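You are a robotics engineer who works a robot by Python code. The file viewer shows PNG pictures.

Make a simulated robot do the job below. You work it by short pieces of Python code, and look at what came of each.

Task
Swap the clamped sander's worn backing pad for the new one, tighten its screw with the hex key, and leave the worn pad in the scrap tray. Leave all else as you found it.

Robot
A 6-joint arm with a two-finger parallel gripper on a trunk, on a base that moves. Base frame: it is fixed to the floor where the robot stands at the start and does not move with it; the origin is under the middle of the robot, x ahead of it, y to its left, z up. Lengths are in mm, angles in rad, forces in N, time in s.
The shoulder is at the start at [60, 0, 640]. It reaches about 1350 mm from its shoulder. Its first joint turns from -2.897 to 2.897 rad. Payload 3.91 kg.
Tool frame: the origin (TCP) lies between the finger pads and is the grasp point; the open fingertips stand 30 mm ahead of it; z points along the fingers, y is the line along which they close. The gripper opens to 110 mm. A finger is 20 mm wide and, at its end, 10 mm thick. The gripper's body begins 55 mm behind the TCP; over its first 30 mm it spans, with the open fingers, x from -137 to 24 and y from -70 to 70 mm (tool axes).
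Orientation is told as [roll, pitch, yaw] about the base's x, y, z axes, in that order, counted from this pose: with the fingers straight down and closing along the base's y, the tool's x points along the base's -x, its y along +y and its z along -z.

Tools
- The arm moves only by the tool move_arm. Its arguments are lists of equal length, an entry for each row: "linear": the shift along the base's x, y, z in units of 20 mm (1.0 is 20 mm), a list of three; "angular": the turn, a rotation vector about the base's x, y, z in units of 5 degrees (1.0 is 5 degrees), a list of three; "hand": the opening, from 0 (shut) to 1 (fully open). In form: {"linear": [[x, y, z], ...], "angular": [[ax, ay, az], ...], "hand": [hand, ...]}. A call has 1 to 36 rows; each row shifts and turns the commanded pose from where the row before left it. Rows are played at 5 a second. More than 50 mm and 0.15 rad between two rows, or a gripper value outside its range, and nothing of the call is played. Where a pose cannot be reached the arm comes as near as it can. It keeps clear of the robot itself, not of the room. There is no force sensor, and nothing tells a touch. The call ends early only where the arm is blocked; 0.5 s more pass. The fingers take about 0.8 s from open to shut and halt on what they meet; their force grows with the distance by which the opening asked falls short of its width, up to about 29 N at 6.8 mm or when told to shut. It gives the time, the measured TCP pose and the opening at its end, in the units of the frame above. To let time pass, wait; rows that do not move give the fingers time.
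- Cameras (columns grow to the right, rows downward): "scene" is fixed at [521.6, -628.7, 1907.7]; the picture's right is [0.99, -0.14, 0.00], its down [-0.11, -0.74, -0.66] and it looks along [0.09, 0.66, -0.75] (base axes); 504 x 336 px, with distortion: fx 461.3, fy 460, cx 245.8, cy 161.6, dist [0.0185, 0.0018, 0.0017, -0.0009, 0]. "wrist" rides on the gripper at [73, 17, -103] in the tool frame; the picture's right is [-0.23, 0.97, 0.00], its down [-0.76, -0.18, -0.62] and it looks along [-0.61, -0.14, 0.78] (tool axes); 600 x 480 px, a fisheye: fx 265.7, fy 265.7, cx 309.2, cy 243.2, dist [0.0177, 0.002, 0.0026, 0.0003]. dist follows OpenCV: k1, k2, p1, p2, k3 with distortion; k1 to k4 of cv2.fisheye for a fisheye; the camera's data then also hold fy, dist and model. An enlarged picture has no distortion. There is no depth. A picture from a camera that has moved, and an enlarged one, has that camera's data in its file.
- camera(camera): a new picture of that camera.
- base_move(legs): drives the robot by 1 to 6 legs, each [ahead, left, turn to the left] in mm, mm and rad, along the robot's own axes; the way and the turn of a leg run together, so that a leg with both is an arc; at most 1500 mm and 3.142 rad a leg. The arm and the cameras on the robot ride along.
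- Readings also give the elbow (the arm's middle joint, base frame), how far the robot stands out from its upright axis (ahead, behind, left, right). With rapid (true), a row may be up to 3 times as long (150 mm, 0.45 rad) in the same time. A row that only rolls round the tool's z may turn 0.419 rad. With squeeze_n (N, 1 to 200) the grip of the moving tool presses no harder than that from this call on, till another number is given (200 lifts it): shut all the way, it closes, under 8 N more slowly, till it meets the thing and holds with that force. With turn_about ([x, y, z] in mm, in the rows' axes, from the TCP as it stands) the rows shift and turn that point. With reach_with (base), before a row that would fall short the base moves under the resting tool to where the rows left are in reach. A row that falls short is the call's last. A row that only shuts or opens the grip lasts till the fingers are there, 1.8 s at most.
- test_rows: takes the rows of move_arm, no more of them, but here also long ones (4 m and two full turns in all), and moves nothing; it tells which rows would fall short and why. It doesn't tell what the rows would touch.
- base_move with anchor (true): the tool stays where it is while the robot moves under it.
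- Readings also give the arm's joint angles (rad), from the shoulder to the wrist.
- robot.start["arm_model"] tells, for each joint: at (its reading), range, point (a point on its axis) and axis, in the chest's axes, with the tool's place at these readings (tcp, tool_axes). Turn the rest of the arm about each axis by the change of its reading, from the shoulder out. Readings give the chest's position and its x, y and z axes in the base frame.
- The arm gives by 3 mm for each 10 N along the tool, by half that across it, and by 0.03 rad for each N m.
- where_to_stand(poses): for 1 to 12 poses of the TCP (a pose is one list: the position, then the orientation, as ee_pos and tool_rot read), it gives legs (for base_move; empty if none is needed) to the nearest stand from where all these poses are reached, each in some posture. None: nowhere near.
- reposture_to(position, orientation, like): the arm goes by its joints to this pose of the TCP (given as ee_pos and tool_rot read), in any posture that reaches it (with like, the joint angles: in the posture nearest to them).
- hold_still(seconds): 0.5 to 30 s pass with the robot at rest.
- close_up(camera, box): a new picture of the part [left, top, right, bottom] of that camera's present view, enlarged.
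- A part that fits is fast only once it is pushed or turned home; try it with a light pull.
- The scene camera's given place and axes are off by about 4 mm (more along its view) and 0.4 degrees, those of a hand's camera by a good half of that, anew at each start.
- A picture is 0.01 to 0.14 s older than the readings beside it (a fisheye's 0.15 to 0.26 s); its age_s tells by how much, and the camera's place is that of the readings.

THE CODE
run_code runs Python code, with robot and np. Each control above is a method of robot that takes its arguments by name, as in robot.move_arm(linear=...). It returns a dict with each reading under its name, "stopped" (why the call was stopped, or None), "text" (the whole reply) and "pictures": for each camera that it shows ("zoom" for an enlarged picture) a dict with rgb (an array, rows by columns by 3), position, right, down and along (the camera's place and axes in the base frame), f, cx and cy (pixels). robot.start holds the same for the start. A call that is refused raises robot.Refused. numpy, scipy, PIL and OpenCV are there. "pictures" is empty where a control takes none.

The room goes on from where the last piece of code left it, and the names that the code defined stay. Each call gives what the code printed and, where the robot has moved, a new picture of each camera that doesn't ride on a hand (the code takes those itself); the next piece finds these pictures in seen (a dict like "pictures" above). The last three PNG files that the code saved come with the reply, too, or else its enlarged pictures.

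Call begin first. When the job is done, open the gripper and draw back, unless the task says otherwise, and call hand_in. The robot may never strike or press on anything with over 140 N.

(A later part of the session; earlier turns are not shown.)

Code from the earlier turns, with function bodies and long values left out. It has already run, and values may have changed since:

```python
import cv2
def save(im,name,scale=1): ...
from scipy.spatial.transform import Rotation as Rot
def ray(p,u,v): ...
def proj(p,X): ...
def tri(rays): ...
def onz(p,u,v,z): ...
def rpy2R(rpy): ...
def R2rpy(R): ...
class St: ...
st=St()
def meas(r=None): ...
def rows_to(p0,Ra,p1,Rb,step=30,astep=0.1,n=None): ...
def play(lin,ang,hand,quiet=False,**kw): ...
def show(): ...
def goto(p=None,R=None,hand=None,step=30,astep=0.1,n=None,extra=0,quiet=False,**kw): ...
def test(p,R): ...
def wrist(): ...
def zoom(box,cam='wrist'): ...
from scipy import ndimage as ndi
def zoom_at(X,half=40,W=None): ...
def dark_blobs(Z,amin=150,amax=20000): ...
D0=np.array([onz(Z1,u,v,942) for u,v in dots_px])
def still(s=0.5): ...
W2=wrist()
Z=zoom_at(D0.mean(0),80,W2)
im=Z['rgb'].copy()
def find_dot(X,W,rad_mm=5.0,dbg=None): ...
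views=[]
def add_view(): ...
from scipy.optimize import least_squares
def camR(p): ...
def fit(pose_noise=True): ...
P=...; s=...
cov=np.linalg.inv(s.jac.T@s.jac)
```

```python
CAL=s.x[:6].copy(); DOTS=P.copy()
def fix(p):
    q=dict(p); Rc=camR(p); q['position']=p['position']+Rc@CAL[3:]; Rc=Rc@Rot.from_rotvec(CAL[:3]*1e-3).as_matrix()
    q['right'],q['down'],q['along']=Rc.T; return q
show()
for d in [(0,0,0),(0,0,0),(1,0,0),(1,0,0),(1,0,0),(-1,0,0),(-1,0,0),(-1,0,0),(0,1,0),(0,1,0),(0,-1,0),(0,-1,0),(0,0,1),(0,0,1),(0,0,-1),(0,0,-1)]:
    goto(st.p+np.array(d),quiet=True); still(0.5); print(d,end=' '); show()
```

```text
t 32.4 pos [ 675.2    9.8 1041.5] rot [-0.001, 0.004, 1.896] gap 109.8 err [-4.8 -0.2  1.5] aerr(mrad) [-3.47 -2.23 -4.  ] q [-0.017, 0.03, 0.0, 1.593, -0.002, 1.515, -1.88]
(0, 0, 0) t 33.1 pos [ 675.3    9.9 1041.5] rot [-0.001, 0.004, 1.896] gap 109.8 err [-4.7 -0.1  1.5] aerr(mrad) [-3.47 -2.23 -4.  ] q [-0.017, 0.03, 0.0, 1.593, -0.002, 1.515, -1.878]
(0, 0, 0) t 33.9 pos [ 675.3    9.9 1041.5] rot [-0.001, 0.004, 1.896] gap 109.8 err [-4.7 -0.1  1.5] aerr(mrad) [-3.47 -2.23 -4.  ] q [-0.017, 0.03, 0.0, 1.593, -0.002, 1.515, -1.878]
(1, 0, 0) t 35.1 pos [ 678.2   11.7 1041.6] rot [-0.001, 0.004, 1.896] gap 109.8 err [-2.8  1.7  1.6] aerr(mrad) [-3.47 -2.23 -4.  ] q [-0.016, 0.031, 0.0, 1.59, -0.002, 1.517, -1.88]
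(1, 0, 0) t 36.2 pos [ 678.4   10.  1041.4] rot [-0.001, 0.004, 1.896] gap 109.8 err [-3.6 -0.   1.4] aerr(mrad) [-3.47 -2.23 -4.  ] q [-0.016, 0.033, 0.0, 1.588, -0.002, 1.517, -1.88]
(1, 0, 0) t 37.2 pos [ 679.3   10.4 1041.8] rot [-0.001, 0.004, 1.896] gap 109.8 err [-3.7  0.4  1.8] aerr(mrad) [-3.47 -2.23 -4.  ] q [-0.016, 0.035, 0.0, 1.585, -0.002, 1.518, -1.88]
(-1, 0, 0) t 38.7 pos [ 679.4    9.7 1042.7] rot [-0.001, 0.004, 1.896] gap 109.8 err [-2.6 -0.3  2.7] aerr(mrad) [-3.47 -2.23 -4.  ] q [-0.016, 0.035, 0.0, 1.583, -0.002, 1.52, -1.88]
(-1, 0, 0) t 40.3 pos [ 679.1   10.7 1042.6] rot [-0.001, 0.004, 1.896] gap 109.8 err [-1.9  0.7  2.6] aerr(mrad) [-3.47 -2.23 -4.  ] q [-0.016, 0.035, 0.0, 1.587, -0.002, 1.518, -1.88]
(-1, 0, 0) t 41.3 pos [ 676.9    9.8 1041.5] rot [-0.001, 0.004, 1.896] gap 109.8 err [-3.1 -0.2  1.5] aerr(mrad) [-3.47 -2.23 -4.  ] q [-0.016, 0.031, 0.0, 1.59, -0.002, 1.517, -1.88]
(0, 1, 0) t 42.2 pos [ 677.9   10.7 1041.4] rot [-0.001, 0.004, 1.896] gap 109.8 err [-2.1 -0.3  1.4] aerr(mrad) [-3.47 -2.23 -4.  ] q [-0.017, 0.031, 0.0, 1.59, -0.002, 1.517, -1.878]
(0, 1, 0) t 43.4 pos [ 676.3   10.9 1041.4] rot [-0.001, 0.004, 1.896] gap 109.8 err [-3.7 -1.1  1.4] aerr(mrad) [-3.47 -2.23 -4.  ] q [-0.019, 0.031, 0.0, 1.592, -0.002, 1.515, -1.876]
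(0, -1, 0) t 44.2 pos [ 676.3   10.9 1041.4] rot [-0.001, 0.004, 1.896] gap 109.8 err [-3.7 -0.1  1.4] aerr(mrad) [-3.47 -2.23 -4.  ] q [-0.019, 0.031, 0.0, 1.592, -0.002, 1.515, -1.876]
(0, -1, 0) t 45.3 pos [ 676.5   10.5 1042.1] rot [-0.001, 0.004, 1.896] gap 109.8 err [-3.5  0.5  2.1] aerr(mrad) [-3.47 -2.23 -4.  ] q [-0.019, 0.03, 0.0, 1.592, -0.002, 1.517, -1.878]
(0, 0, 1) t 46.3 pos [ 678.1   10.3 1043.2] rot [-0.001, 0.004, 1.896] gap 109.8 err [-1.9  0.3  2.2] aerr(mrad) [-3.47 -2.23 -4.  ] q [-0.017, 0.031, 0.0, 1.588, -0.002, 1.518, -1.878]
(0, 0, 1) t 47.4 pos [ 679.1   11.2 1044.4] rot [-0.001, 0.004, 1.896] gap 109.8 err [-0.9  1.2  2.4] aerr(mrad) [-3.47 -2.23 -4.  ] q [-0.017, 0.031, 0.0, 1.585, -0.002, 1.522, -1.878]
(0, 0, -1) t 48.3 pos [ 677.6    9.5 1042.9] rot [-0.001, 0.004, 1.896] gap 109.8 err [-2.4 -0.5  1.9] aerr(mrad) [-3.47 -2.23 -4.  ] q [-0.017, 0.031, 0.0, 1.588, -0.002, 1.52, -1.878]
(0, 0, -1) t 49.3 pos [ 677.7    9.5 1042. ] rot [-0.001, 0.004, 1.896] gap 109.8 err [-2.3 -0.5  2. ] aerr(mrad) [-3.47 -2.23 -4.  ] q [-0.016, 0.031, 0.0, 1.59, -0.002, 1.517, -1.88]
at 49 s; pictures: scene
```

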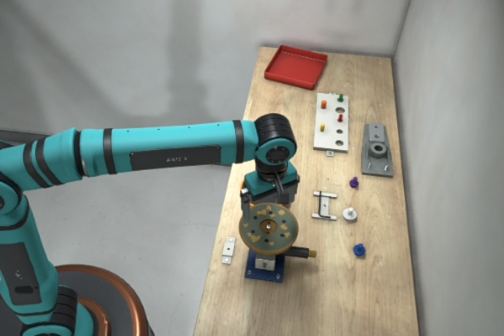

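```python
def tool_from_cam_nominal():
    # nominal camera pose in tool frame, averaged over views
    Rs=[];ts=[]
    for v in views:
        t,R=v['W']['tcp']; Rs.append(R.T@camR(v['W'])); ts.append(R.T@(v['W']['position']-t))
    return Rot.from_matrix(Rs).mean().as_matrix(),np.mean(ts,0),np.std(ts,0)
RcT,tcT,sd=tool_from_cam_nominal(); print(RcT,tcT,sd)
tcT_cal=tcT+RcT@CAL[3:]; RcT_cal=RcT@Rot.from_rotvec(CAL[:3]*1e-3).as_matrix()
def pnp(W,obs,P,sa=1.5,sp=2.0):
    Wf=fix(W); Rc=camR(Wf); o=Wf['position']; t=W['tcp'][0]
    def res(e):
        E=Rot.from_rotvec(e[:3]*1e-3).as_matrix(); oo=t+E@(o-t)+e[3:]; RR=E@Rc; out=[e[:3]/sa,e[3:]/sp]
        for i,ob in obs.items():
            c=(P[i]-oo)@RR; out.append((c[:2]/c[2]-ob)/0.0003)
        return np.concatenate(out)
    s=least_squares(res,np.zeros(6)); return s.x,2*s.cost
def vis():
    W=wrist(); obs={}
    for i,X in enumerate(DOTS):
        o=find_dot(X,W)
        if o is not None: obs[i]=o
    e,c=pnp(W,obs,DOTS); return W['tcp'][0]+e[3:],e,c,len(obs)
goto([680,6,1000],[0,0,0]); still(0.6)
for d in [(0,0,0),(1,0,0),(1,0,0),(1,0,0),(-1,0,0),(-1,0,0),(-1,0,0),(0,1,0),(0,1,0),(0,-1,0),(0,-1,0),(0,0,1),(0,0,1),(0,0,-1),(0,0,-1),(.3,0,0),(.3,0,0),(.3,0,0),(0,.3,0),(0,.3,0),(0,.3,0)]:
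    goto(st.p+np.array(d),quiet=True); still(0.5); p,e,c,n=vis(); print(d,'read-cmd',meas()[0]-st.p,'vis-cmd',p-st.p,'e',e,round(c,1),n)
```

```text
[[-0.23 -0.76 -0.61]
 [ 0.97 -0.18 -0.14]
 [-0.   -0.62  0.78]] [  73.22   16.32 -103.09] [0.73 0.62 0.85]
t 53.5 pos [ 677.9    6.9 1002.7] rot [0.001, 0.002, -0.002] gap 109.8 err [-2.1  0.9  2.7] aerr(mrad) [ 1.  2. -2.] q [-0.01, 0.035, 0.0, 1.658, 0.0, 1.449, 0.012]
(0, 0, 0) read-cmd [-2.1  1.   2.8] vis-cmd [-1.51  0.37  2.18] e [ 0.48 -0.6  -0.7   0.59 -0.63 -0.62] 5.0 6
(1, 0, 0) read-cmd [-1.1  0.8  2.3] vis-cmd [-0.83  0.19  1.66] e [ 1.6   0.15 -1.17  0.27 -0.61 -0.64] 6.6 6
(1, 0, 0) read-cmd [-1.4 -0.2  2.7] vis-cmd [-1.26 -0.65  2.65] e [ 1.23 -0.67  0.73  0.14 -0.45 -0.05] 7.1 6
(1, 0, 0) read-cmd [-2.4 -0.2  2.6] vis-cmd [-2.25 -0.64  2.55] e [ 1.23 -0.65  0.73  0.15 -0.44 -0.05] 7.2 6
(-1, 0, 0) read-cmd [-2.4  0.   4.1] vis-cmd [-2.17  0.25  3.73] e [ 1.41 -0.62  0.38  0.23  0.25 -0.37] 5.8 6
(-1, 0, 0) read-cmd [-2.5  0.2  3.3] vis-cmd [-3.07 -0.35  3.  ] e [ 1.25 -0.3  -0.38 -0.57 -0.55 -0.3 ] 5.5 6
(-1, 0, 0) read-cmd [-3.2  0.1  3.8] vis-cmd [-2.86 -0.44  4.23] e [ 0.56 -0.09 -0.88  0.34 -0.54  0.43] 3.3 6
(0, 1, 0) read-cmd [-3.  -0.1  2.5] vis-cmd [-2.53 -0.93  2.6 ] e [ 0.19 -0.71  0.96  0.47 -0.83  0.1 ] 3.7 6
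(0, 1, 0) read-cmd [-3.3  0.8  2.7] vis-cmd [-3.3  -1.24  2.56] e [ 0.7  -0.2   0.15  0.   -2.04 -0.14] 4.8 6
(0, -1, 0) read-cmd [-1.8  0.1  3.2] vis-cmd [-1.86 -0.55  3.28] e [ 0.65 -1.19  0.07 -0.06 -0.65  0.08] 5.4 6
(0, -1, 0) read-cmd [-2.3  1.   3.1] vis-cmd [-2.95  0.29  3.73] e [ 0.75 -0.05 -1.05 -0.65 -0.71  0.63] 3.4 6
(0, 0, 1) read-cmd [-1.8  0.5  2. ] vis-cmd [-1.05 -0.77  2.53] e [ 0.3   0.01 -0.47  0.75 -1.27  0.53] 2.5 6
(0, 0, 1) read-cmd [-1.9  1.6  1.4] vis-cmd [-2.26  1.    1.93] e [ 0.44 -0.69  1.33 -0.36 -0.6   0.53] 4.4 6
(0, 0, -1) read-cmd [-1.6  0.4  2.2] vis-cmd [-0.49  0.33  1.85] e [ 1.31 -0.17  0.03  1.11 -0.07 -0.35] 4.6 6
(0, 0, -1) read-cmd [-1.9 -0.2  3.3] vis-cmd [-2.36 -1.04  4.46] e [ 0.51 -0.43  0.47 -0.46 -0.84  1.16] 3.5 6
(0.3, 0, 0) read-cmd [-3.8 -0.1  2.8] vis-cmd [-3.04 -0.27  2.58] e [ 0.46 -0.4  -1.28  0.76 -0.17 -0.22] 3.8 6
(0.3, 0, 0) read-cmd [-2.8  0.8  2.4] vis-cmd [-2.58  0.99  1.32] e [ 0.61 -0.06  0.54  0.22  0.19 -1.08] 3.4 6
(0.3, 0, 0) read-cmd [-3.1  0.8  2.4] vis-cmd [-2.93  0.97  1.38] e [ 0.69 -0.06  0.56  0.17  0.17 -1.02] 3.4 6
(0, 0.3, 0) read-cmd [-2.5  0.5  3.1] vis-cmd [-2.98  1.07  3.31] e [ 1.23  0.07  0.28 -0.48  0.57  0.21] 4.5 6
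(0, 0.3, 0) read-cmd [-2.5  0.2  3.1] vis-cmd [-2.97  0.77  3.32] e [ 1.24  0.05  0.31 -0.47  0.57  0.22] 4.6 6
(0, 0.3, 0) read-cmd [-2.5 -0.1  3.1] vis-cmd [-2.98  0.48  3.32] e [ 1.25  0.06  0.31 -0.48  0.58  0.22] 4.6 6
at 74 s; pictures: scene, 334_zoom.png, 335_zoom.png, 336_zoom.png
```

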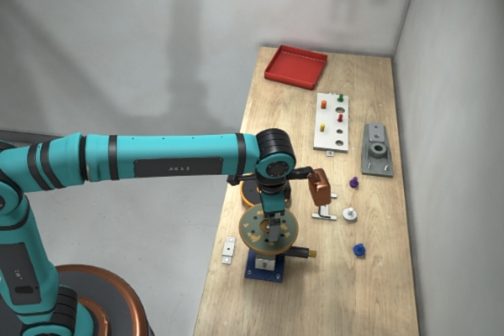

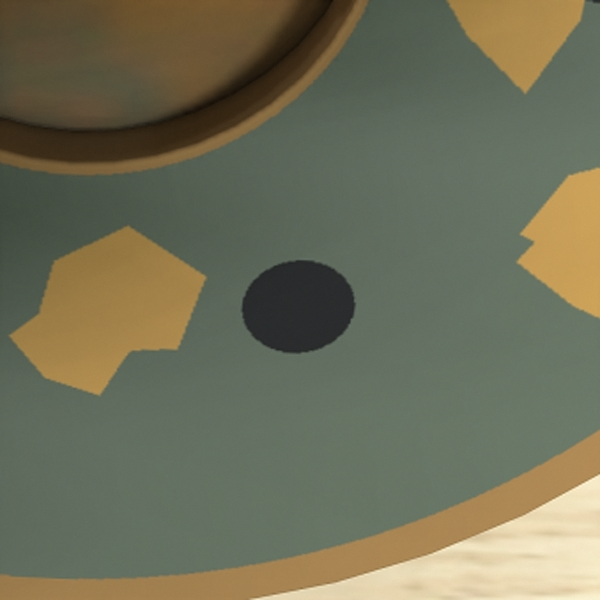

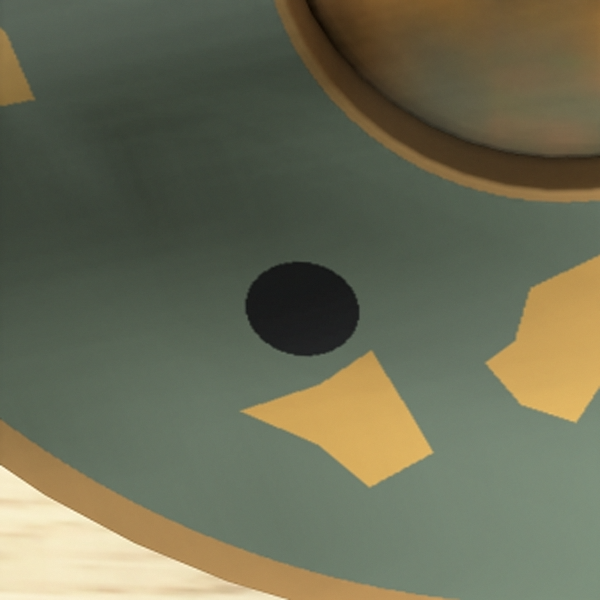

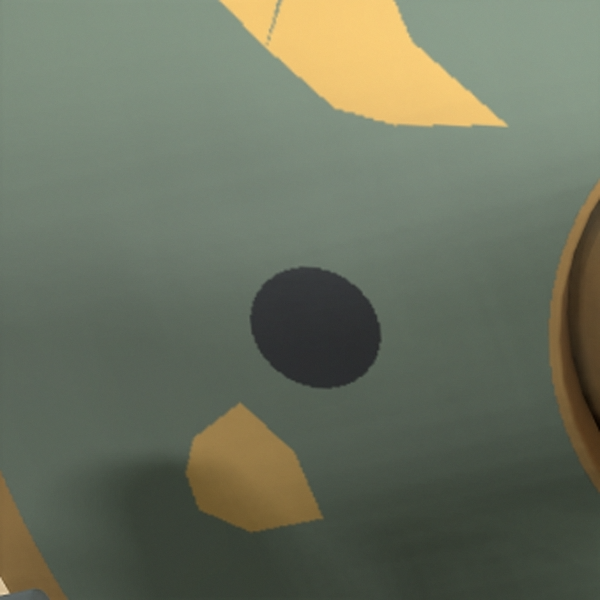

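```python
tcT=np.array([73.,17,-103]); tcT_cal=tcT+RcT@CAL[3:]
def pnp(W,obs,P,sa=2.0,sp=2.0):
    Wf=fix(W); Rc=camR(Wf); o=Wf['position']
    def pose(e): return o+e[3:],Rot.from_rotvec(e[:3]*1e-3).as_matrix()@Rc
    def res(e):
        oo,RR=pose(e); out=[e[:3]/sa,e[3:]/sp]
        for i,ob in obs.items():
            c=(P[i]-oo)@RR; out.append((c[:2]/c[2]-ob)/0.0003)
        return np.concatenate(out)
    s=least_squares(res,np.zeros(6)); return pose(s.x),s.x,2*s.cost
def vis():
    W=wrist(); obs={}
    for i,X in enumerate(DOTS):
        o=find_dot(X,W)
        if o is not None: obs[i]=o
    (oo,RR),e,c=pnp(W,obs,DOTS); Rt=RR@RcT_cal.T
    return oo-Rt@tcT_cal,Rt,e,c,len(obs)
for d in [(0,0,0),(1,0,0),(1,0,0),(1,0,0),(-1,0,0),(-1,0,0),(-1,0,0),(0,1,0),(0,1,0),(0,-1,0),(0,-1,0),(0,0,1),(0,0,1),(0,0,-1),(0,0,-1),(.3,0,0),(.3,0,0),(.3,0,0),(0,.3,0),(0,.3,0),(0,.3,0)]:
    goto(st.p+np.array(d),quiet=True); still(0.5); p,Rt,e,c,n=vis(); print(d,'read-cmd',meas()[0]-st.p,'vis-cmd',p-st.p,'vis-read',p-meas()[0],'e',e,round(c,1),n,st.last['joint angles'])
save(wrist(),'a.png')
```

```text
(0, 0, 0) read-cmd [-2.5 -0.1  3.1] vis-cmd [-2.81  0.33  2.87] vis-read [-0.31  0.43 -0.23] e [ 1.76  0.09  0.41 -0.47  0.33  0.25] 4.0 6 [-0.012, 0.033, 0.0, 1.66, 0.0, 1.449, 0.012]
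(1, 0, 0) read-cmd [-3.   0.2  3.9] vis-cmd [-2.83  0.29  3.62] vis-read [ 0.17  0.09 -0.28] e [ 0.19 -0.38  1.03 -0.51  1.26 -0.59] 4.6 6 [-0.012, 0.035, 0.0, 1.656, 0.0, 1.45, 0.012]
(1, 0, 0) read-cmd [-2.2 -0.2  1.9] vis-cmd [-2.77  0.35  2.47] vis-read [-0.57  0.55  0.57] e [ 0.82 -1.27  0.24 -0.49 -0.32 -0.54] 4.6 6 [-0.012, 0.037, 0.0, 1.656, 0.0, 1.447, 0.012]
(1, 0, 0) read-cmd [-2.3  0.3  1.8] vis-cmd [-2.76  0.43  2.2 ] vis-read [-0.46  0.13  0.4 ] e [ 0.58 -1.06  1.41 -1.13  0.12  1.25] 4.3 6 [-0.012, 0.038, 0.0, 1.655, 0.0, 1.447, 0.012]
(-1, 0, 0) read-cmd [-2.5  0.7  1.9] vis-cmd [-1.9  -0.11  2.71] vis-read [ 0.6  -0.81  0.81] e [ 0.73 -0.86  1.27 -1.24 -0.03  1.38] 4.1 6 [-0.01, 0.038, 0.0, 1.655, 0.0, 1.449, 0.01]
(-1, 0, 0) read-cmd [-2.  -0.6  1.3] vis-cmd [-2.02 -0.78  2.33] vis-read [-0.02 -0.18  1.03] e [ 0.59 -0.12  0.01  0.04  0.5  -0.95] 3.2 6 [-0.01, 0.037, 0.0, 1.658, 0.0, 1.447, 0.01]
(-1, 0, 0) read-cmd [-1.6 -0.1  1.5] vis-cmd [-1.97 -0.24  1.94] vis-read [-0.37 -0.14  0.44] e [ 1.39 -1.42 -0.51 -0.65 -1.29  0.98] 9.1 6 [-0.01, 0.035, 0.0, 1.66, 0.0, 1.447, 0.01]
(0, 1, 0) read-cmd [-2.3  0.   1.4] vis-cmd [-1.9  -0.25  1.91] vis-read [ 0.4  -0.25  0.51] e [ 3.85 -0.5  -0.43 -0.51 -1.19 -1.62] 29.2 6 [-0.012, 0.035, 0.0, 1.66, 0.0, 1.447, 0.012]
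(0, 1, 0) read-cmd [-1.1  0.9  1.8] vis-cmd [-1.71 -0.02  2.65] vis-read [-0.61 -0.92  0.85] e [ 2.86 -0.66 -0.19 -0.06 -0.01 -0.76] 13.3 6 [-0.014, 0.035, 0.0, 1.658, 0.0, 1.447, 0.014]
(0, -1, 0) read-cmd [-2.2 -0.3  2.7] vis-cmd [-1.86  0.09  3.45] vis-read [0.34 0.39 0.75] e [ 3.14  0.5   0.11 -0.74 -1.36  0.23] 21.6 6 [-0.014, 0.035, 0.0, 1.656, 0.0, 1.449, 0.014]
(0, -1, 0) read-cmd [-3.7 -1.1  2.7] vis-cmd [-3.09 -0.4   3.04] vis-read [0.61 0.7  0.34] e [ 0.85  0.07 -0.03 -0.31 -0.    0.76] 2.3 6 [-0.01, 0.033, 0.0, 1.66, 0.0, 1.449, 0.01]
(0, 0, 1) read-cmd [-3.2  0.   2.8] vis-cmd [-2.04 -0.33  2.86] vis-read [ 1.16 -0.33  0.06] e [ 1.74 -0.54 -0.93 -0.33 -0.56 -0.35] 5.0 6 [-0.01, 0.035, 0.0, 1.656, 0.0, 1.45, 0.01]
(0, 0, 1) read-cmd [-1.9 -0.4  2.3] vis-cmd [-2.11 -0.19  2.7 ] vis-read [-0.21  0.21  0.4 ] e [ 1.68  0.51  0.38 -0.39 -0.7  -0.26] 4.6 6 [-0.01, 0.035, 0.0, 1.655, 0.0, 1.452, 0.01]
(0, 0, -1) read-cmd [-1.9 -0.4  3.2] vis-cmd [-2.12 -0.21  3.67] vis-read [-0.22  0.19  0.47] e [ 1.67  0.47  0.4  -0.4  -0.73 -0.28] 4.7 6 [-0.01, 0.035, 0.0, 1.655, 0.0, 1.452, 0.01]
(0, 0, -1) read-cmd [-3.1 -0.8  2. ] vis-cmd [-2.09  0.06  2.45] vis-read [1.01 0.86 0.45] e [ 1.23 -1.08  0.42  0.   -0.7  -0.12] 5.1 6 [-0.012, 0.035, 0.0, 1.658, 0.0, 1.447, 0.01]
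(0.3, 0, 0) read-cmd [-0.9  1.2  3.2] vis-cmd [-1.43  0.12  3.21] vis-read [-0.53 -1.08  0.01] e [ 1.46 -0.04 -0.79 -0.1   1.33  0.39] 4.0 6 [-0.012, 0.037, 0.0, 1.656, 0.0, 1.449, 0.01]
(0.3, 0, 0) read-cmd [-1.2  1.2  3.1] vis-cmd [-1.72  0.12  3.18] vis-read [-0.52 -1.08  0.08] e [ 1.45 -0.08 -0.78 -0.09  1.33  0.45] 3.9 6 [-0.012, 0.037, 0.0, 1.656, 0.0, 1.449, 0.01]
(0.3, 0, 0) read-cmd [-1.4  1.5  2.8] vis-cmd [-2.01  0.3   2.98] vis-read [-0.61 -1.2   0.18] e [ 1.48 -0.06 -0.81 -0.09  1.21  0.55] 4.1 6 [-0.012, 0.037, 0.0, 1.656, 0.0, 1.449, 0.012]
(0, 0.3, 0) read-cmd [-2.1  0.8  1.9] vis-cmd [-1.99  0.36  2.58] vis-read [ 0.11 -0.44  0.68] e [ 2.02 -0.04 -0.97  0.84 -0.01 -0.34] 4.9 6 [-0.012, 0.037, 0.0, 1.656, 0.0, 1.449, 0.012]
(0, 0.3, 0) read-cmd [-2.6  0.1  1.2] vis-cmd [-2.9   0.36  2.39] vis-read [-0.3   0.26  1.19] e [ 0.43 -0.3   0.1   0.34  0.04  1.35] 2.6 6 [-0.012, 0.035, 0.0, 1.658, 0.0, 1.447, 0.012]
(0, 0.3, 0) read-cmd [-2.6  0.   1. ] vis-cmd [-2.89  0.24  2.19] vis-read [-0.29  0.24  1.19] e [ 0.45 -0.25  0.08  0.35  0.12  1.35] 2.5 6 [-0.014, 0.035, 0.0, 1.66, 0.0, 1.447, 0.012]
at 94 s; pictures: scene, a.png
```

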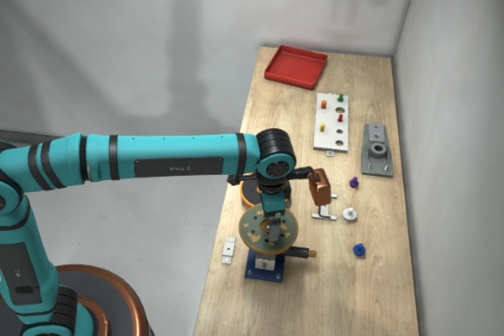

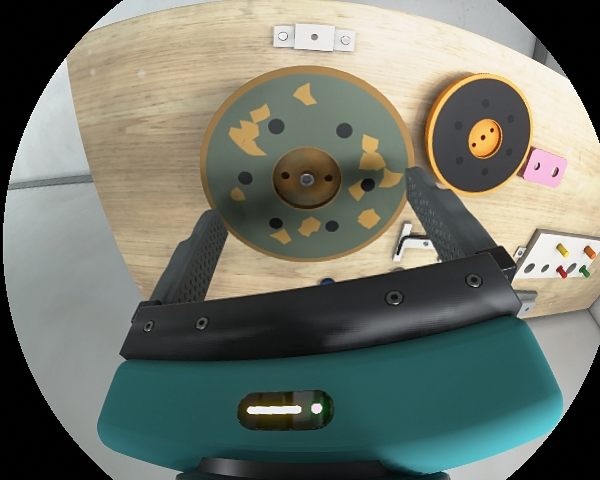

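```python
def campos_avg(W):
    Rt=camR(W)@RcT.T
    return 0.5*(W['position']+W['tcp'][0]+Rt@tcT)
def fit2():
    nv=len(views)
    def res(x):
        dR=Rot.from_rotvec(x[:3]*1e-3).as_matrix(); dt=x[3:6]; P=x[6:24].reshape(6,3); out=[x[:3]/3.5,x[3:6]/2]
        for k,v in enumerate(views):
            Rc=camR(v['W']); o=campos_avg(v['W'])+Rc@dt; Rc=Rc@dR
            e=x[24+6*k:30+6*k]; E=Rot.from_rotvec(e[:3]*1e-3).as_matrix()
            o=o+e[3:]; Rc=E@Rc; out+= [e[:3]/1.0,e[3:]/0.45]
            for i,ob in v['obs'].items():
                c=(P[i]-o)@Rc; out.append((c[:2]/c[2]-ob)/0.0002)
        return np.concatenate(out)
    x0=np.r_[np.zeros(6),D0.ravel(),np.zeros(6*nv)]
    return least_squares(res,x0)
s=fit2(); P=s.x[6:24].reshape(6,3); print(s.x[:6],2*s.cost,len(s.fun)); print(P,P.mean(0),np.linalg.norm(P-P.mean(0),axis=1)); print(s.x[24:].reshape(-1,6).std(0))
print(np.sqrt(np.diag(np.linalg.inv(s.jac.T@s.jac)))[:9])
CAL=s.x[:6].copy(); DOTS=P.copy(); tcT_cal=tcT+RcT@CAL[3:]; RcT_cal=RcT@Rot.from_rotvec(CAL[:3]*1e-3).as_matrix()
def fix(p):
    q=dict(p); Rc=camR(p); q['position']=campos_avg(p)+Rc@CAL[3:]; Rc=Rc@Rot.from_rotvec(CAL[:3]*1e-3).as_matrix()
    q['right'],q['down'],q['along']=Rc.T; return q
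goto([680,6,1040]); goto([850,125,1040]); goto([850,125,950]); still()
K1=wrist(); save(K1,'a.png',1.5)
```

```text
[ 0.34 -0.4   0.9  -0.93 -0.23  0.06] 58.08166791490093 186
[[638.45  -3.93 941.51]
 [650.57  36.21 941.48]
 [691.34  45.86 941.46]
 [720.04  15.25 941.52]
 [707.91 -24.89 941.49]
 [667.11 -34.45 941.53]] [679.24   5.67 941.5 ] [41.9  41.89 41.97 41.91 41.91 41.92]
[0.44 0.42 1.01 0.22 0.22 0.42]
[0.74 1.61 1.96 0.29 0.57 0.99 0.23 0.21 0.82]
t 94.5 pos [ 678.     6.9 1040.2] rot [0.001, 0.002, -0.001] gap 109.8 err [-2.   0.9  0.2] aerr(mrad) [ 1.  2. -1.] q [-0.01, 0.031, 0.0, 1.593, 0.0, 1.517, 0.01]
t 96.6 pos [ 851.7  127.6 1041.7] rot [0.001, 0.002, -0.001] gap 109.8 err [1.7 2.6 1.7] aerr(mrad) [ 1.  2. -1.] q [-0.161, 0.36, 0.0, 1.164, 0.0, 1.616, 0.161]
t 97.7 pos [848.7 126.6 950.2] rot [0.001, 0.004, -0.001] gap 109.8 err [-1.3  1.6  0.2] aerr(mrad) [ 1.  4. -1.] q [-0.159, 0.347, 0.0, 1.349, 0.0, 1.443, 0.159]
at 98 s; pictures: scene, a.png
```

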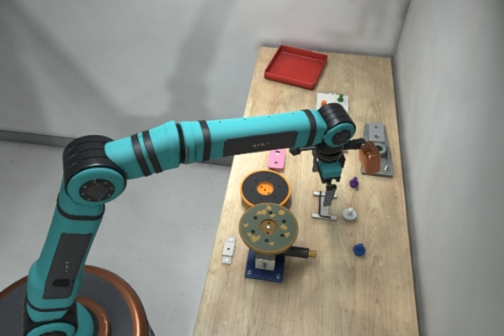

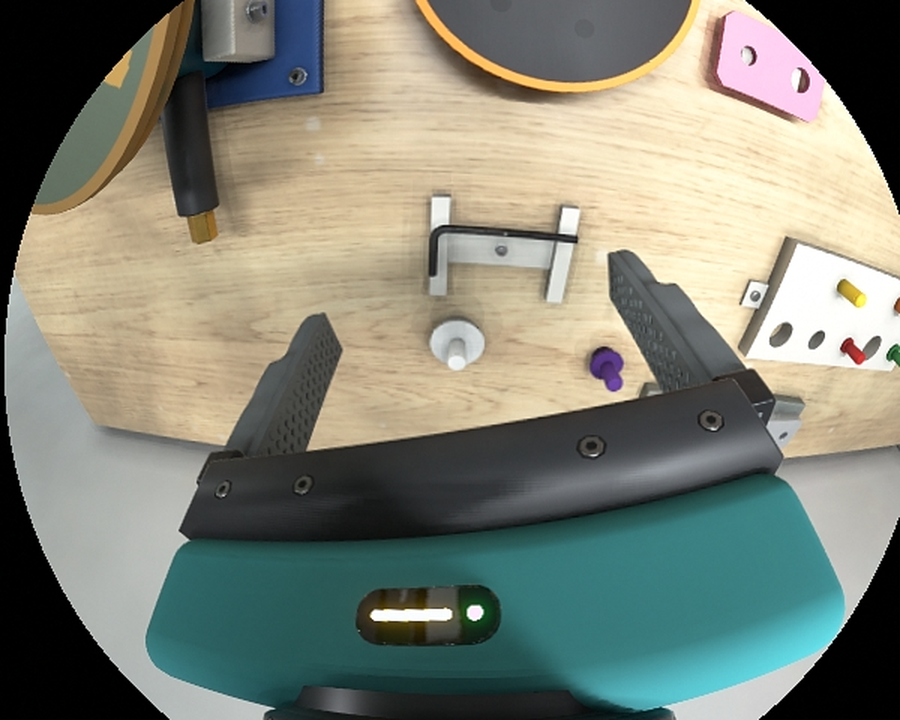

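```python
KZ1=zoom([275,115,395,215]); save(KZ1,'a.png',1.6)
goto([850,140,905],[0,0,-1.57]); still()
K2=wrist(); KZ2=zoom_at([850,135,820],75,K2); save(KZ2,'b.png',1.6); save(K2,'c.png',1.5)
```

```text
t 101.9 pos [847.9 139.3 906.6] rot [0.001, -0.004, -1.574] gap 109.8 err [-2.1 -0.7  1.6] aerr(mrad) [-4. -1. -4.] q [-0.178, 0.354, 0.0, 1.417, -0.003, 1.367, 1.751]
at 102 s; pictures: scene, a.png, b.png, c.png
```

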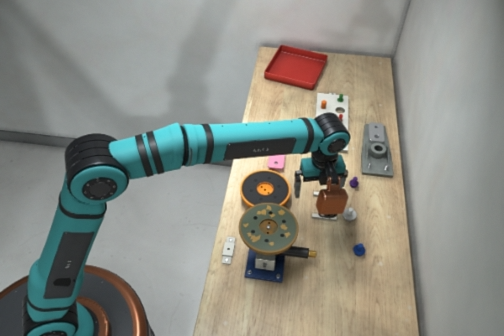

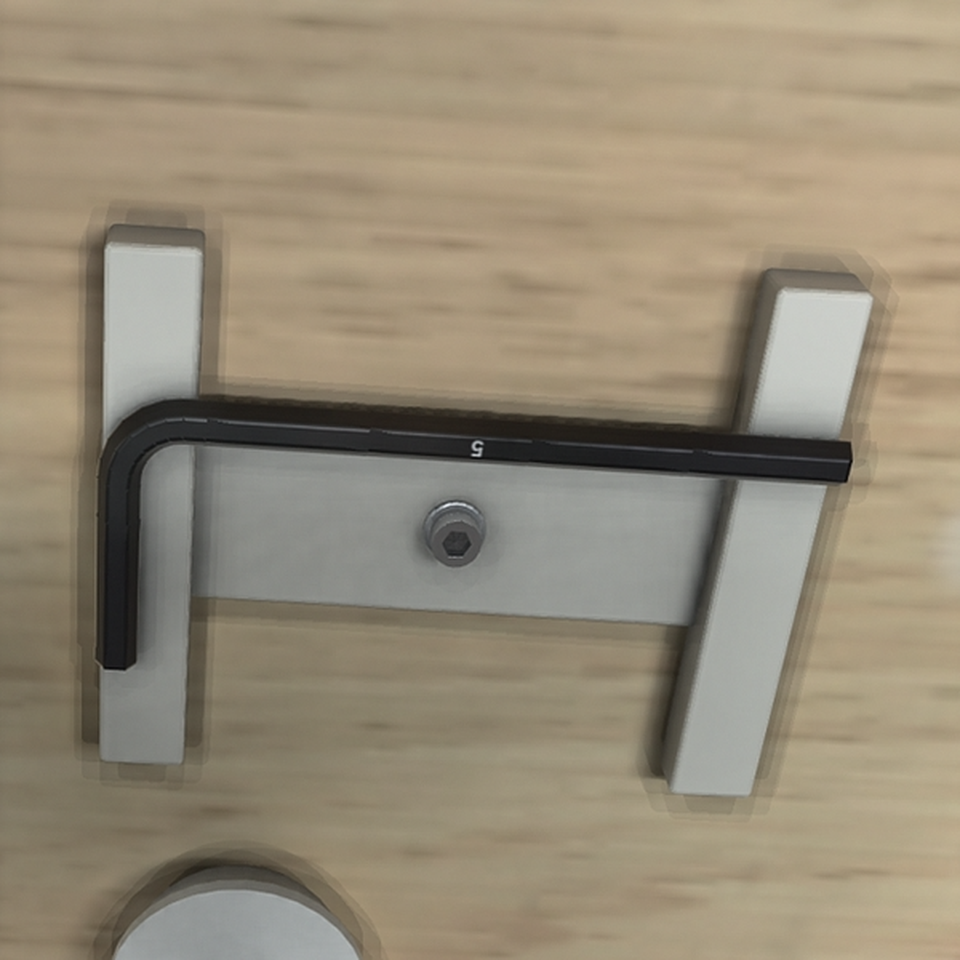

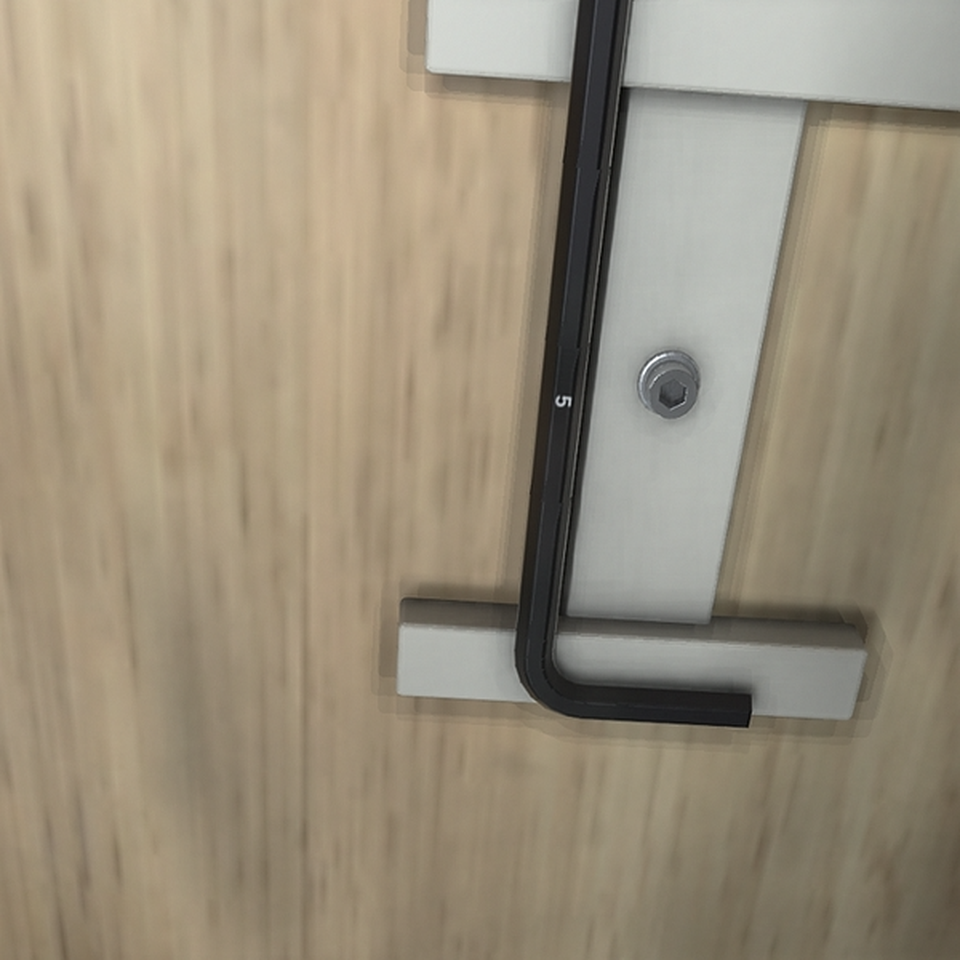

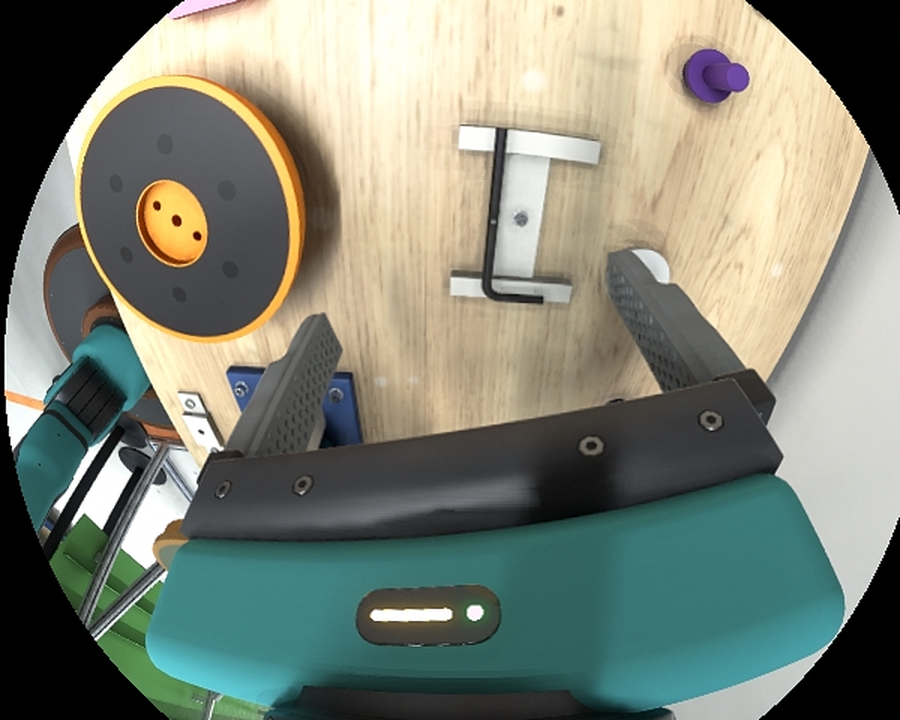

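```python
A,B=fix(KZ1),fix(KZ2)
def T2(A,a,B,b,sa=1.6,sb=1.6): 
    X,e=tri([ray(A,(a[0]+.5)/sa-.5,(a[1]+.5)/sa-.5),ray(B,(b[0]+.5)/sb-.5,(b[1]+.5)/sb-.5)]); return X,round(e[0],2)
for n,a,b in [('5',(477,448),(563,402)),('short end',(115,669),(750,716)),('bar--',(105,247),(397,694)),('bar-+',(203,250),(398,625)),('bar++',(183,763),(866,650)),('bar+-',(100,760),(851,718)),('bolt',(456,543),(673,395)),('bar2--',(779,289),(427,72)),('bar bottom -+',(203,230),(403,599))]:
    print(n,*T2(A,a,B,b))
def Oz(A,a,z,s=1.6): return onz(A,(a[0]+.5)/s-.5,(a[1]+.5)/s-.5,z)
zk=T2(A,(477,448),B,(563,402))[0][2]
for a in [(851,466),(477,448),(210,430),(115,669),(120,520)]: print(a,Oz(A,a,zk))
for a in [(602,5),(563,402),(538,630),(600,707),(750,716)]: print(a,Oz(B,a,zk))
u,v=proj(K2,[845,175,820]); KZ2b=zoom([u-40,v-40,u+40,v+40]); im=np.clip(255*(KZ2b['rgb']/255.)**0.55,0,255).astype(np.uint8); save(im,'a.png',1.6)
NZ=zoom([50,60,210,220]); save(NZ,'b.png',1.6)
```

```text
5 [863.89 148.42 816.45] 0.16
short end [882.78  96.17 815.21] 0.08
bar-- [831.83 109.31 810.79] 0.03
bar-+ [834.78 120.59 811.35] 0.09
bar++ [901.03 100.65 810.63] 0.15
bar+- [898.29  89.12 809.84] 0.16
bolt [878.23 143.82 809.84] 0.22
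bar2-- [855.28 187.38 810.43] 0.14
bar bottom -+ [835.03 120.16 801.65] 0.28
(851, 466) [876.67 193.74 816.45]
(477, 448) [863.76 148.53 816.45]
(210, 430) [854.02 116.74 816.45]
(115, 669) [882.15  96.46 816.45]
(120, 520) [862.51 102.76 816.45]
(602, 5) [875.97 189.9  816.45]
(563, 402) [863.99 148.3  816.45]
(538, 630) [854.78 117.63 816.45]
(600, 707) [861.33 103.4  816.45]
(750, 716) [882.72  96.85 816.45]
at 102 s; pictures: a.png, b.png
```

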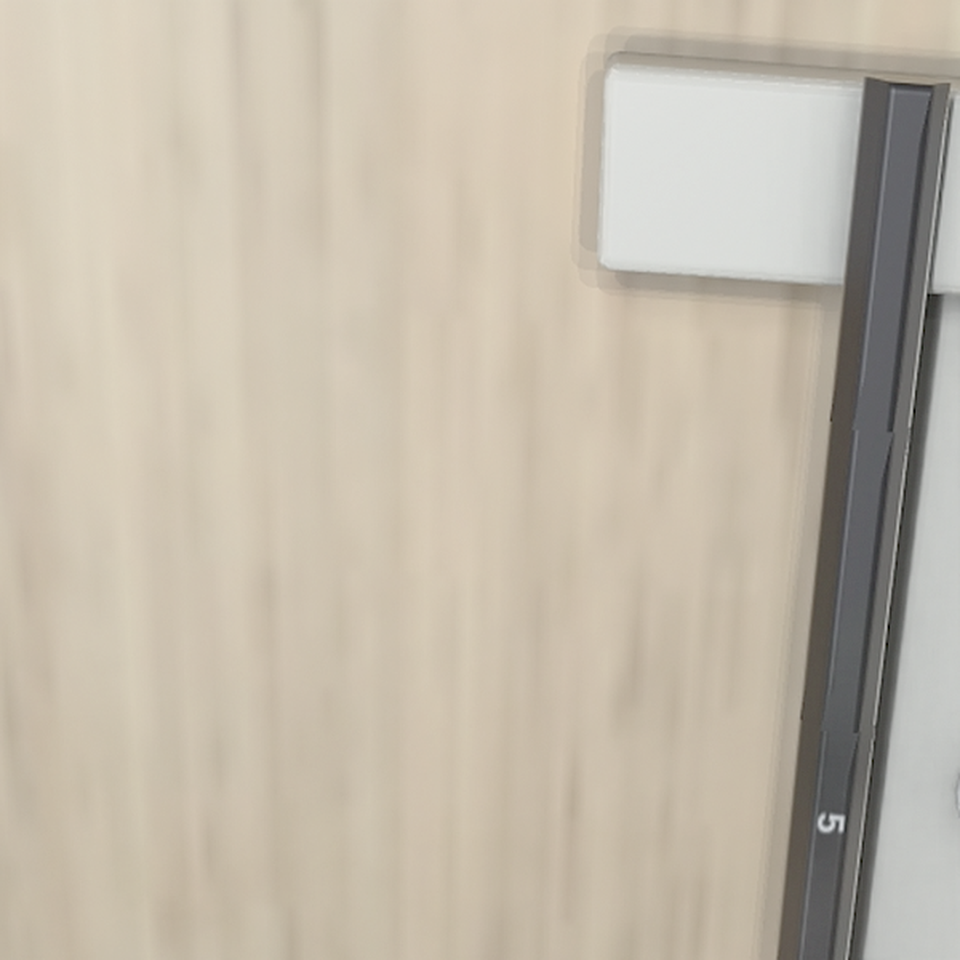

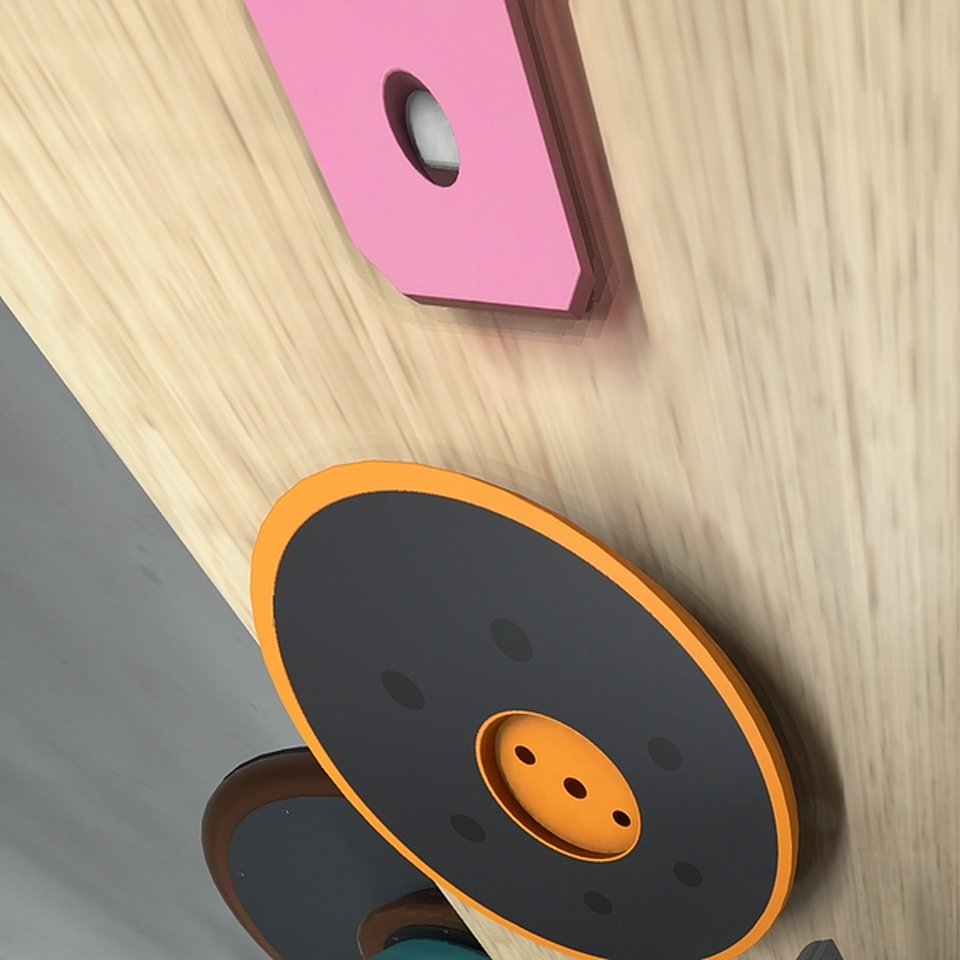

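```python
goto([850,140,1000]); goto([715,250,1000]); goto([715,250,930]); still()
N1=wrist(); NZ1=zoom_at([709,207,845],100,N1); save(NZ1,'a.png',1.6); save(N1,'c.png',1.5)
goto([715,250,1000]); goto([715,207,1000],[0,0,0]); goto([715,207,930]); still()
N2=wrist(); NZ2=zoom_at([709,207,845],100,N2); save(NZ2,'b.png',1.6)
```

```text
t 103.7 pos [ 848.5  139.4 1000.2] rot [-0.001, -0.004, -1.572] gap 109.8 err [-1.5 -0.6  0.2] aerr(mrad) [-4.  1. -2.] q [-0.175, 0.349, 0.0, 1.253, -0.003, 1.536, 1.745]
t 105.9 pos [ 712.3  247.6 1003.3] rot [-0.001, -0.004, -1.572] gap 109.8 err [-2.7 -2.4  3.3] aerr(mrad) [-4.  1. -2.] q [-0.365, 0.168, 0.0, 1.496, -0.003, 1.475, 1.936]
t 107.0 pos [714.6 248.9 931. ] rot [-0.001, -0.004, -1.572] gap 109.8 err [-0.4 -1.1  1. ] aerr(mrad) [-4.  1. -2.] q [-0.365, 0.182, 0.0, 1.607, -0.003, 1.349, 1.937]
t 108.6 pos [ 711.2  249.6 1001.9] rot [0.001, -0.004, -1.572] gap 109.8 err [-3.8 -0.4  1.9] aerr(mrad) [-4. -1. -2.] q [-0.368, 0.169, 0.0, 1.496, -0.003, 1.475, 1.939]
t 112.3 pos [ 711.4  205.5 1003.3] rot [-0.003, 0.002, -0.002] gap 109.8 err [-3.6 -1.5  3.3] aerr(mrad) [-3.  2. -2.] q [-0.307, 0.143, 0.0, 1.529, -0.003, 1.468, 0.309]
t 113.3 pos [714.1 205.5 933.7] rot [-0.003, 0.002, -0.004] gap 109.8 err [-0.9 -1.5  3.7] aerr(mrad) [-3.    2.01 -4.  ] q [-0.307, 0.155, 0.0, 1.641, -0.003, 1.346, 0.311]
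at 114 s; pictures: scene, a.png, c.png, b.png
```

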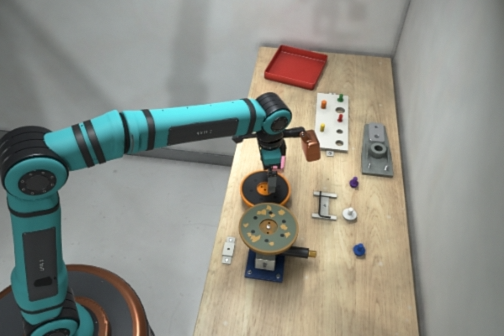

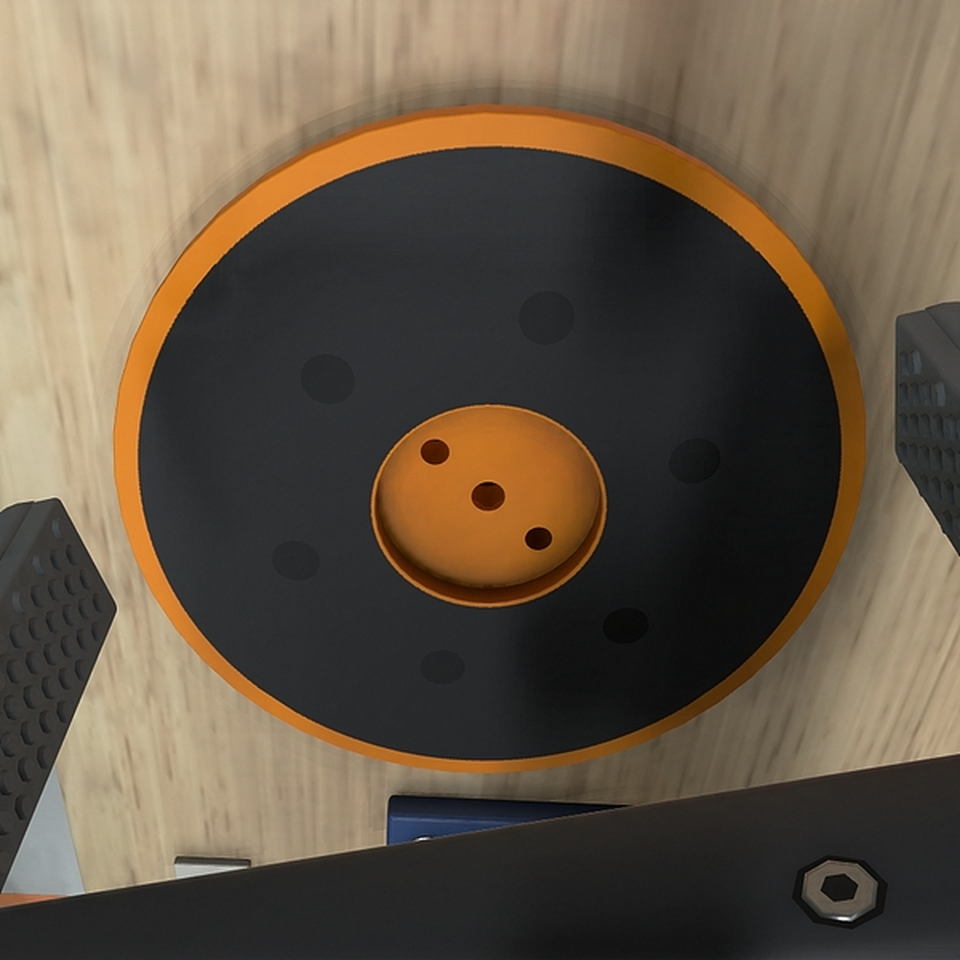

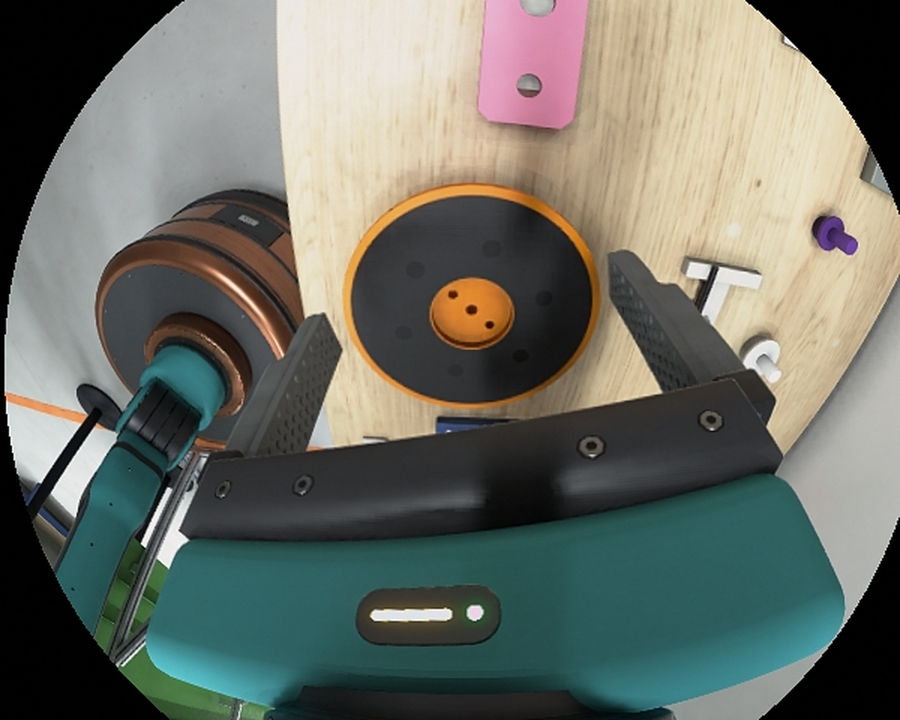

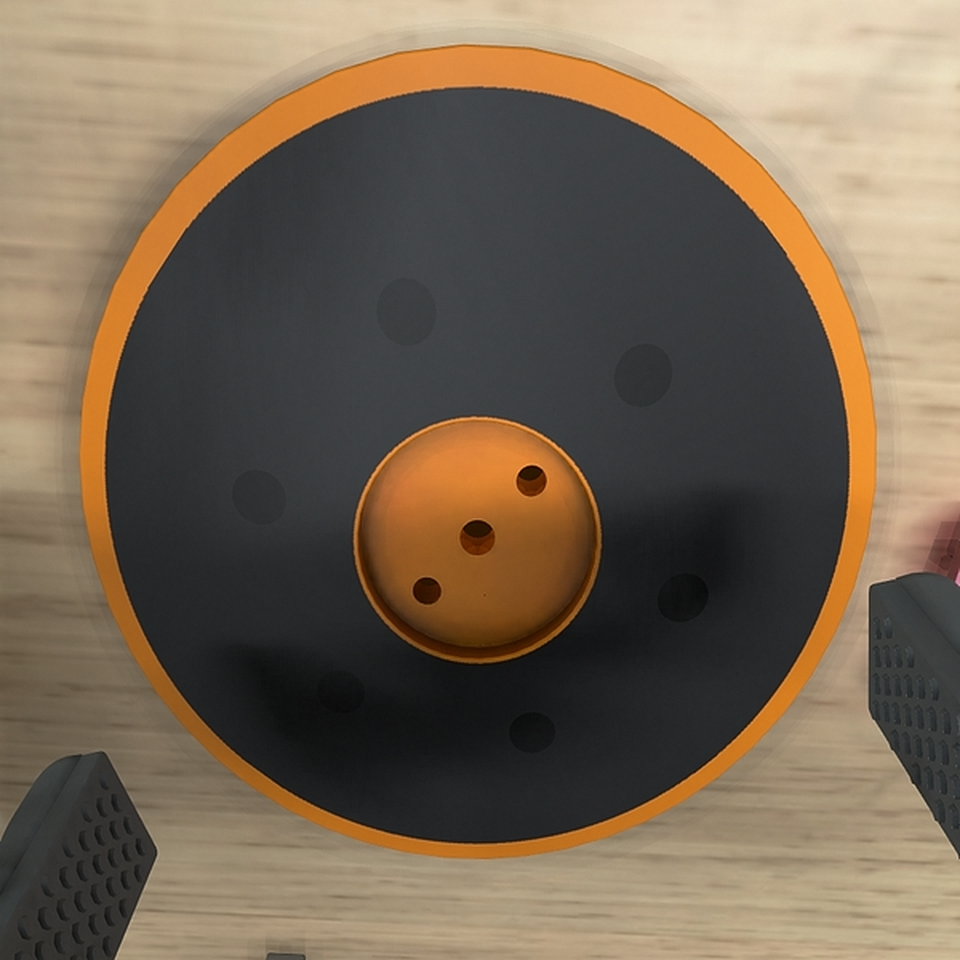

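```python
A,B=fix(NZ1),fix(NZ2)
NP={}
for n,a,b in [('A',(434,451),(531,481)),('B',(538,538),(427,591)),('C',(488,495),(477,537)),('d0',(328,379),(643,375)),('d1',(546,318),(683,597)),('d2',(694,460),(532,732)),('d3',(625,625),(340,692)),('d4',(443,667),(259,497)),('d5',(295,560),(406,311))]:
    NP[n],e=T2(A,a,B,b); print(n,NP[n],e)
ND=np.array([NP['d%d'%i] for i in range(6)]); c=ND.mean(0); print(c,np.linalg.norm(ND-c,axis=1))
for a in [(80,455),(877,440),(480,45),(480,859),(358,540),(597,540),(478,420),(478,659)]: print(a,np.linalg.norm(Oz(B,a,c[2])-c))
# look at the sander's side from +y
goto([715,207,960]); test([690,160,930],[0,-0.6,-1.57])
goto([700,190,1000],[0,0,-1.57]); goto([690,165,930],[0,-0.5,-1.57]); still()
V=wrist(); save(V,'a.png',1.5); Z=zoom_at([680,6,890],90,V); save(Z,'b.png',1.6); SZ1=Z
```

```text
A [700.63 218.13 835.69] 0.24
B [717.01 193.23 835.77] 0.32
C [708.87 205.59 835.24] 0.35
d0 [685.94 240.52 841.95] 0.42
d1 [727.5  242.93 842.04] 0.41
d2 [750.48 207.98 841.74] 0.32
d3 [731.78 170.55 841.63] 0.24
d4 [690.14 168.29 841.75] 0.47
d5 [667.06 203.31 841.84] 0.37
[708.82 205.6  841.82] [41.75 41.75 41.73 41.9  41.72 41.81]
(80, 455) 73.96154646584944
(877, 440) 74.68222337721237
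(480, 45) 74.63710392529092
(480, 859) 73.85812486689227
(358, 540) 22.608103066942036
(597, 540) 23.14375065056072
(478, 420) 23.397238498299924
(478, 659) 22.541967258717083
t 114.5 pos [713.5 203.8 962.7] rot [-0.003, 0.002, -0.004] gap 109.8 err [-1.5 -3.2  2.7] aerr(mrad) [-3.    2.01 -4.  ] q [-0.305, 0.148, 0.0, 1.595, -0.003, 1.396, 0.309]
every row is in reach
t 118.1 pos [ 698.6  188.  1003.6] rot [0.001, -0.008, -1.568] gap 109.8 err [-1.4 -2.   3.6] aerr(mrad) [-8.   -1.01  2.  ] q [-0.29, 0.113, 0.0, 1.564, -0.007, 1.463, 1.859]
t 119.6 pos [689.9 164.2 932.8] rot [0.003, -0.508, -1.573] gap 109.8 err [-0.1 -0.8  2.8] aerr(mrad) [-8.   -2.62 -1.55] q [-0.396, 0.157, 0.0, 1.688, -0.466, 1.51, 2.047]
at 120 s; pictures: scene, a.png, b.png
```

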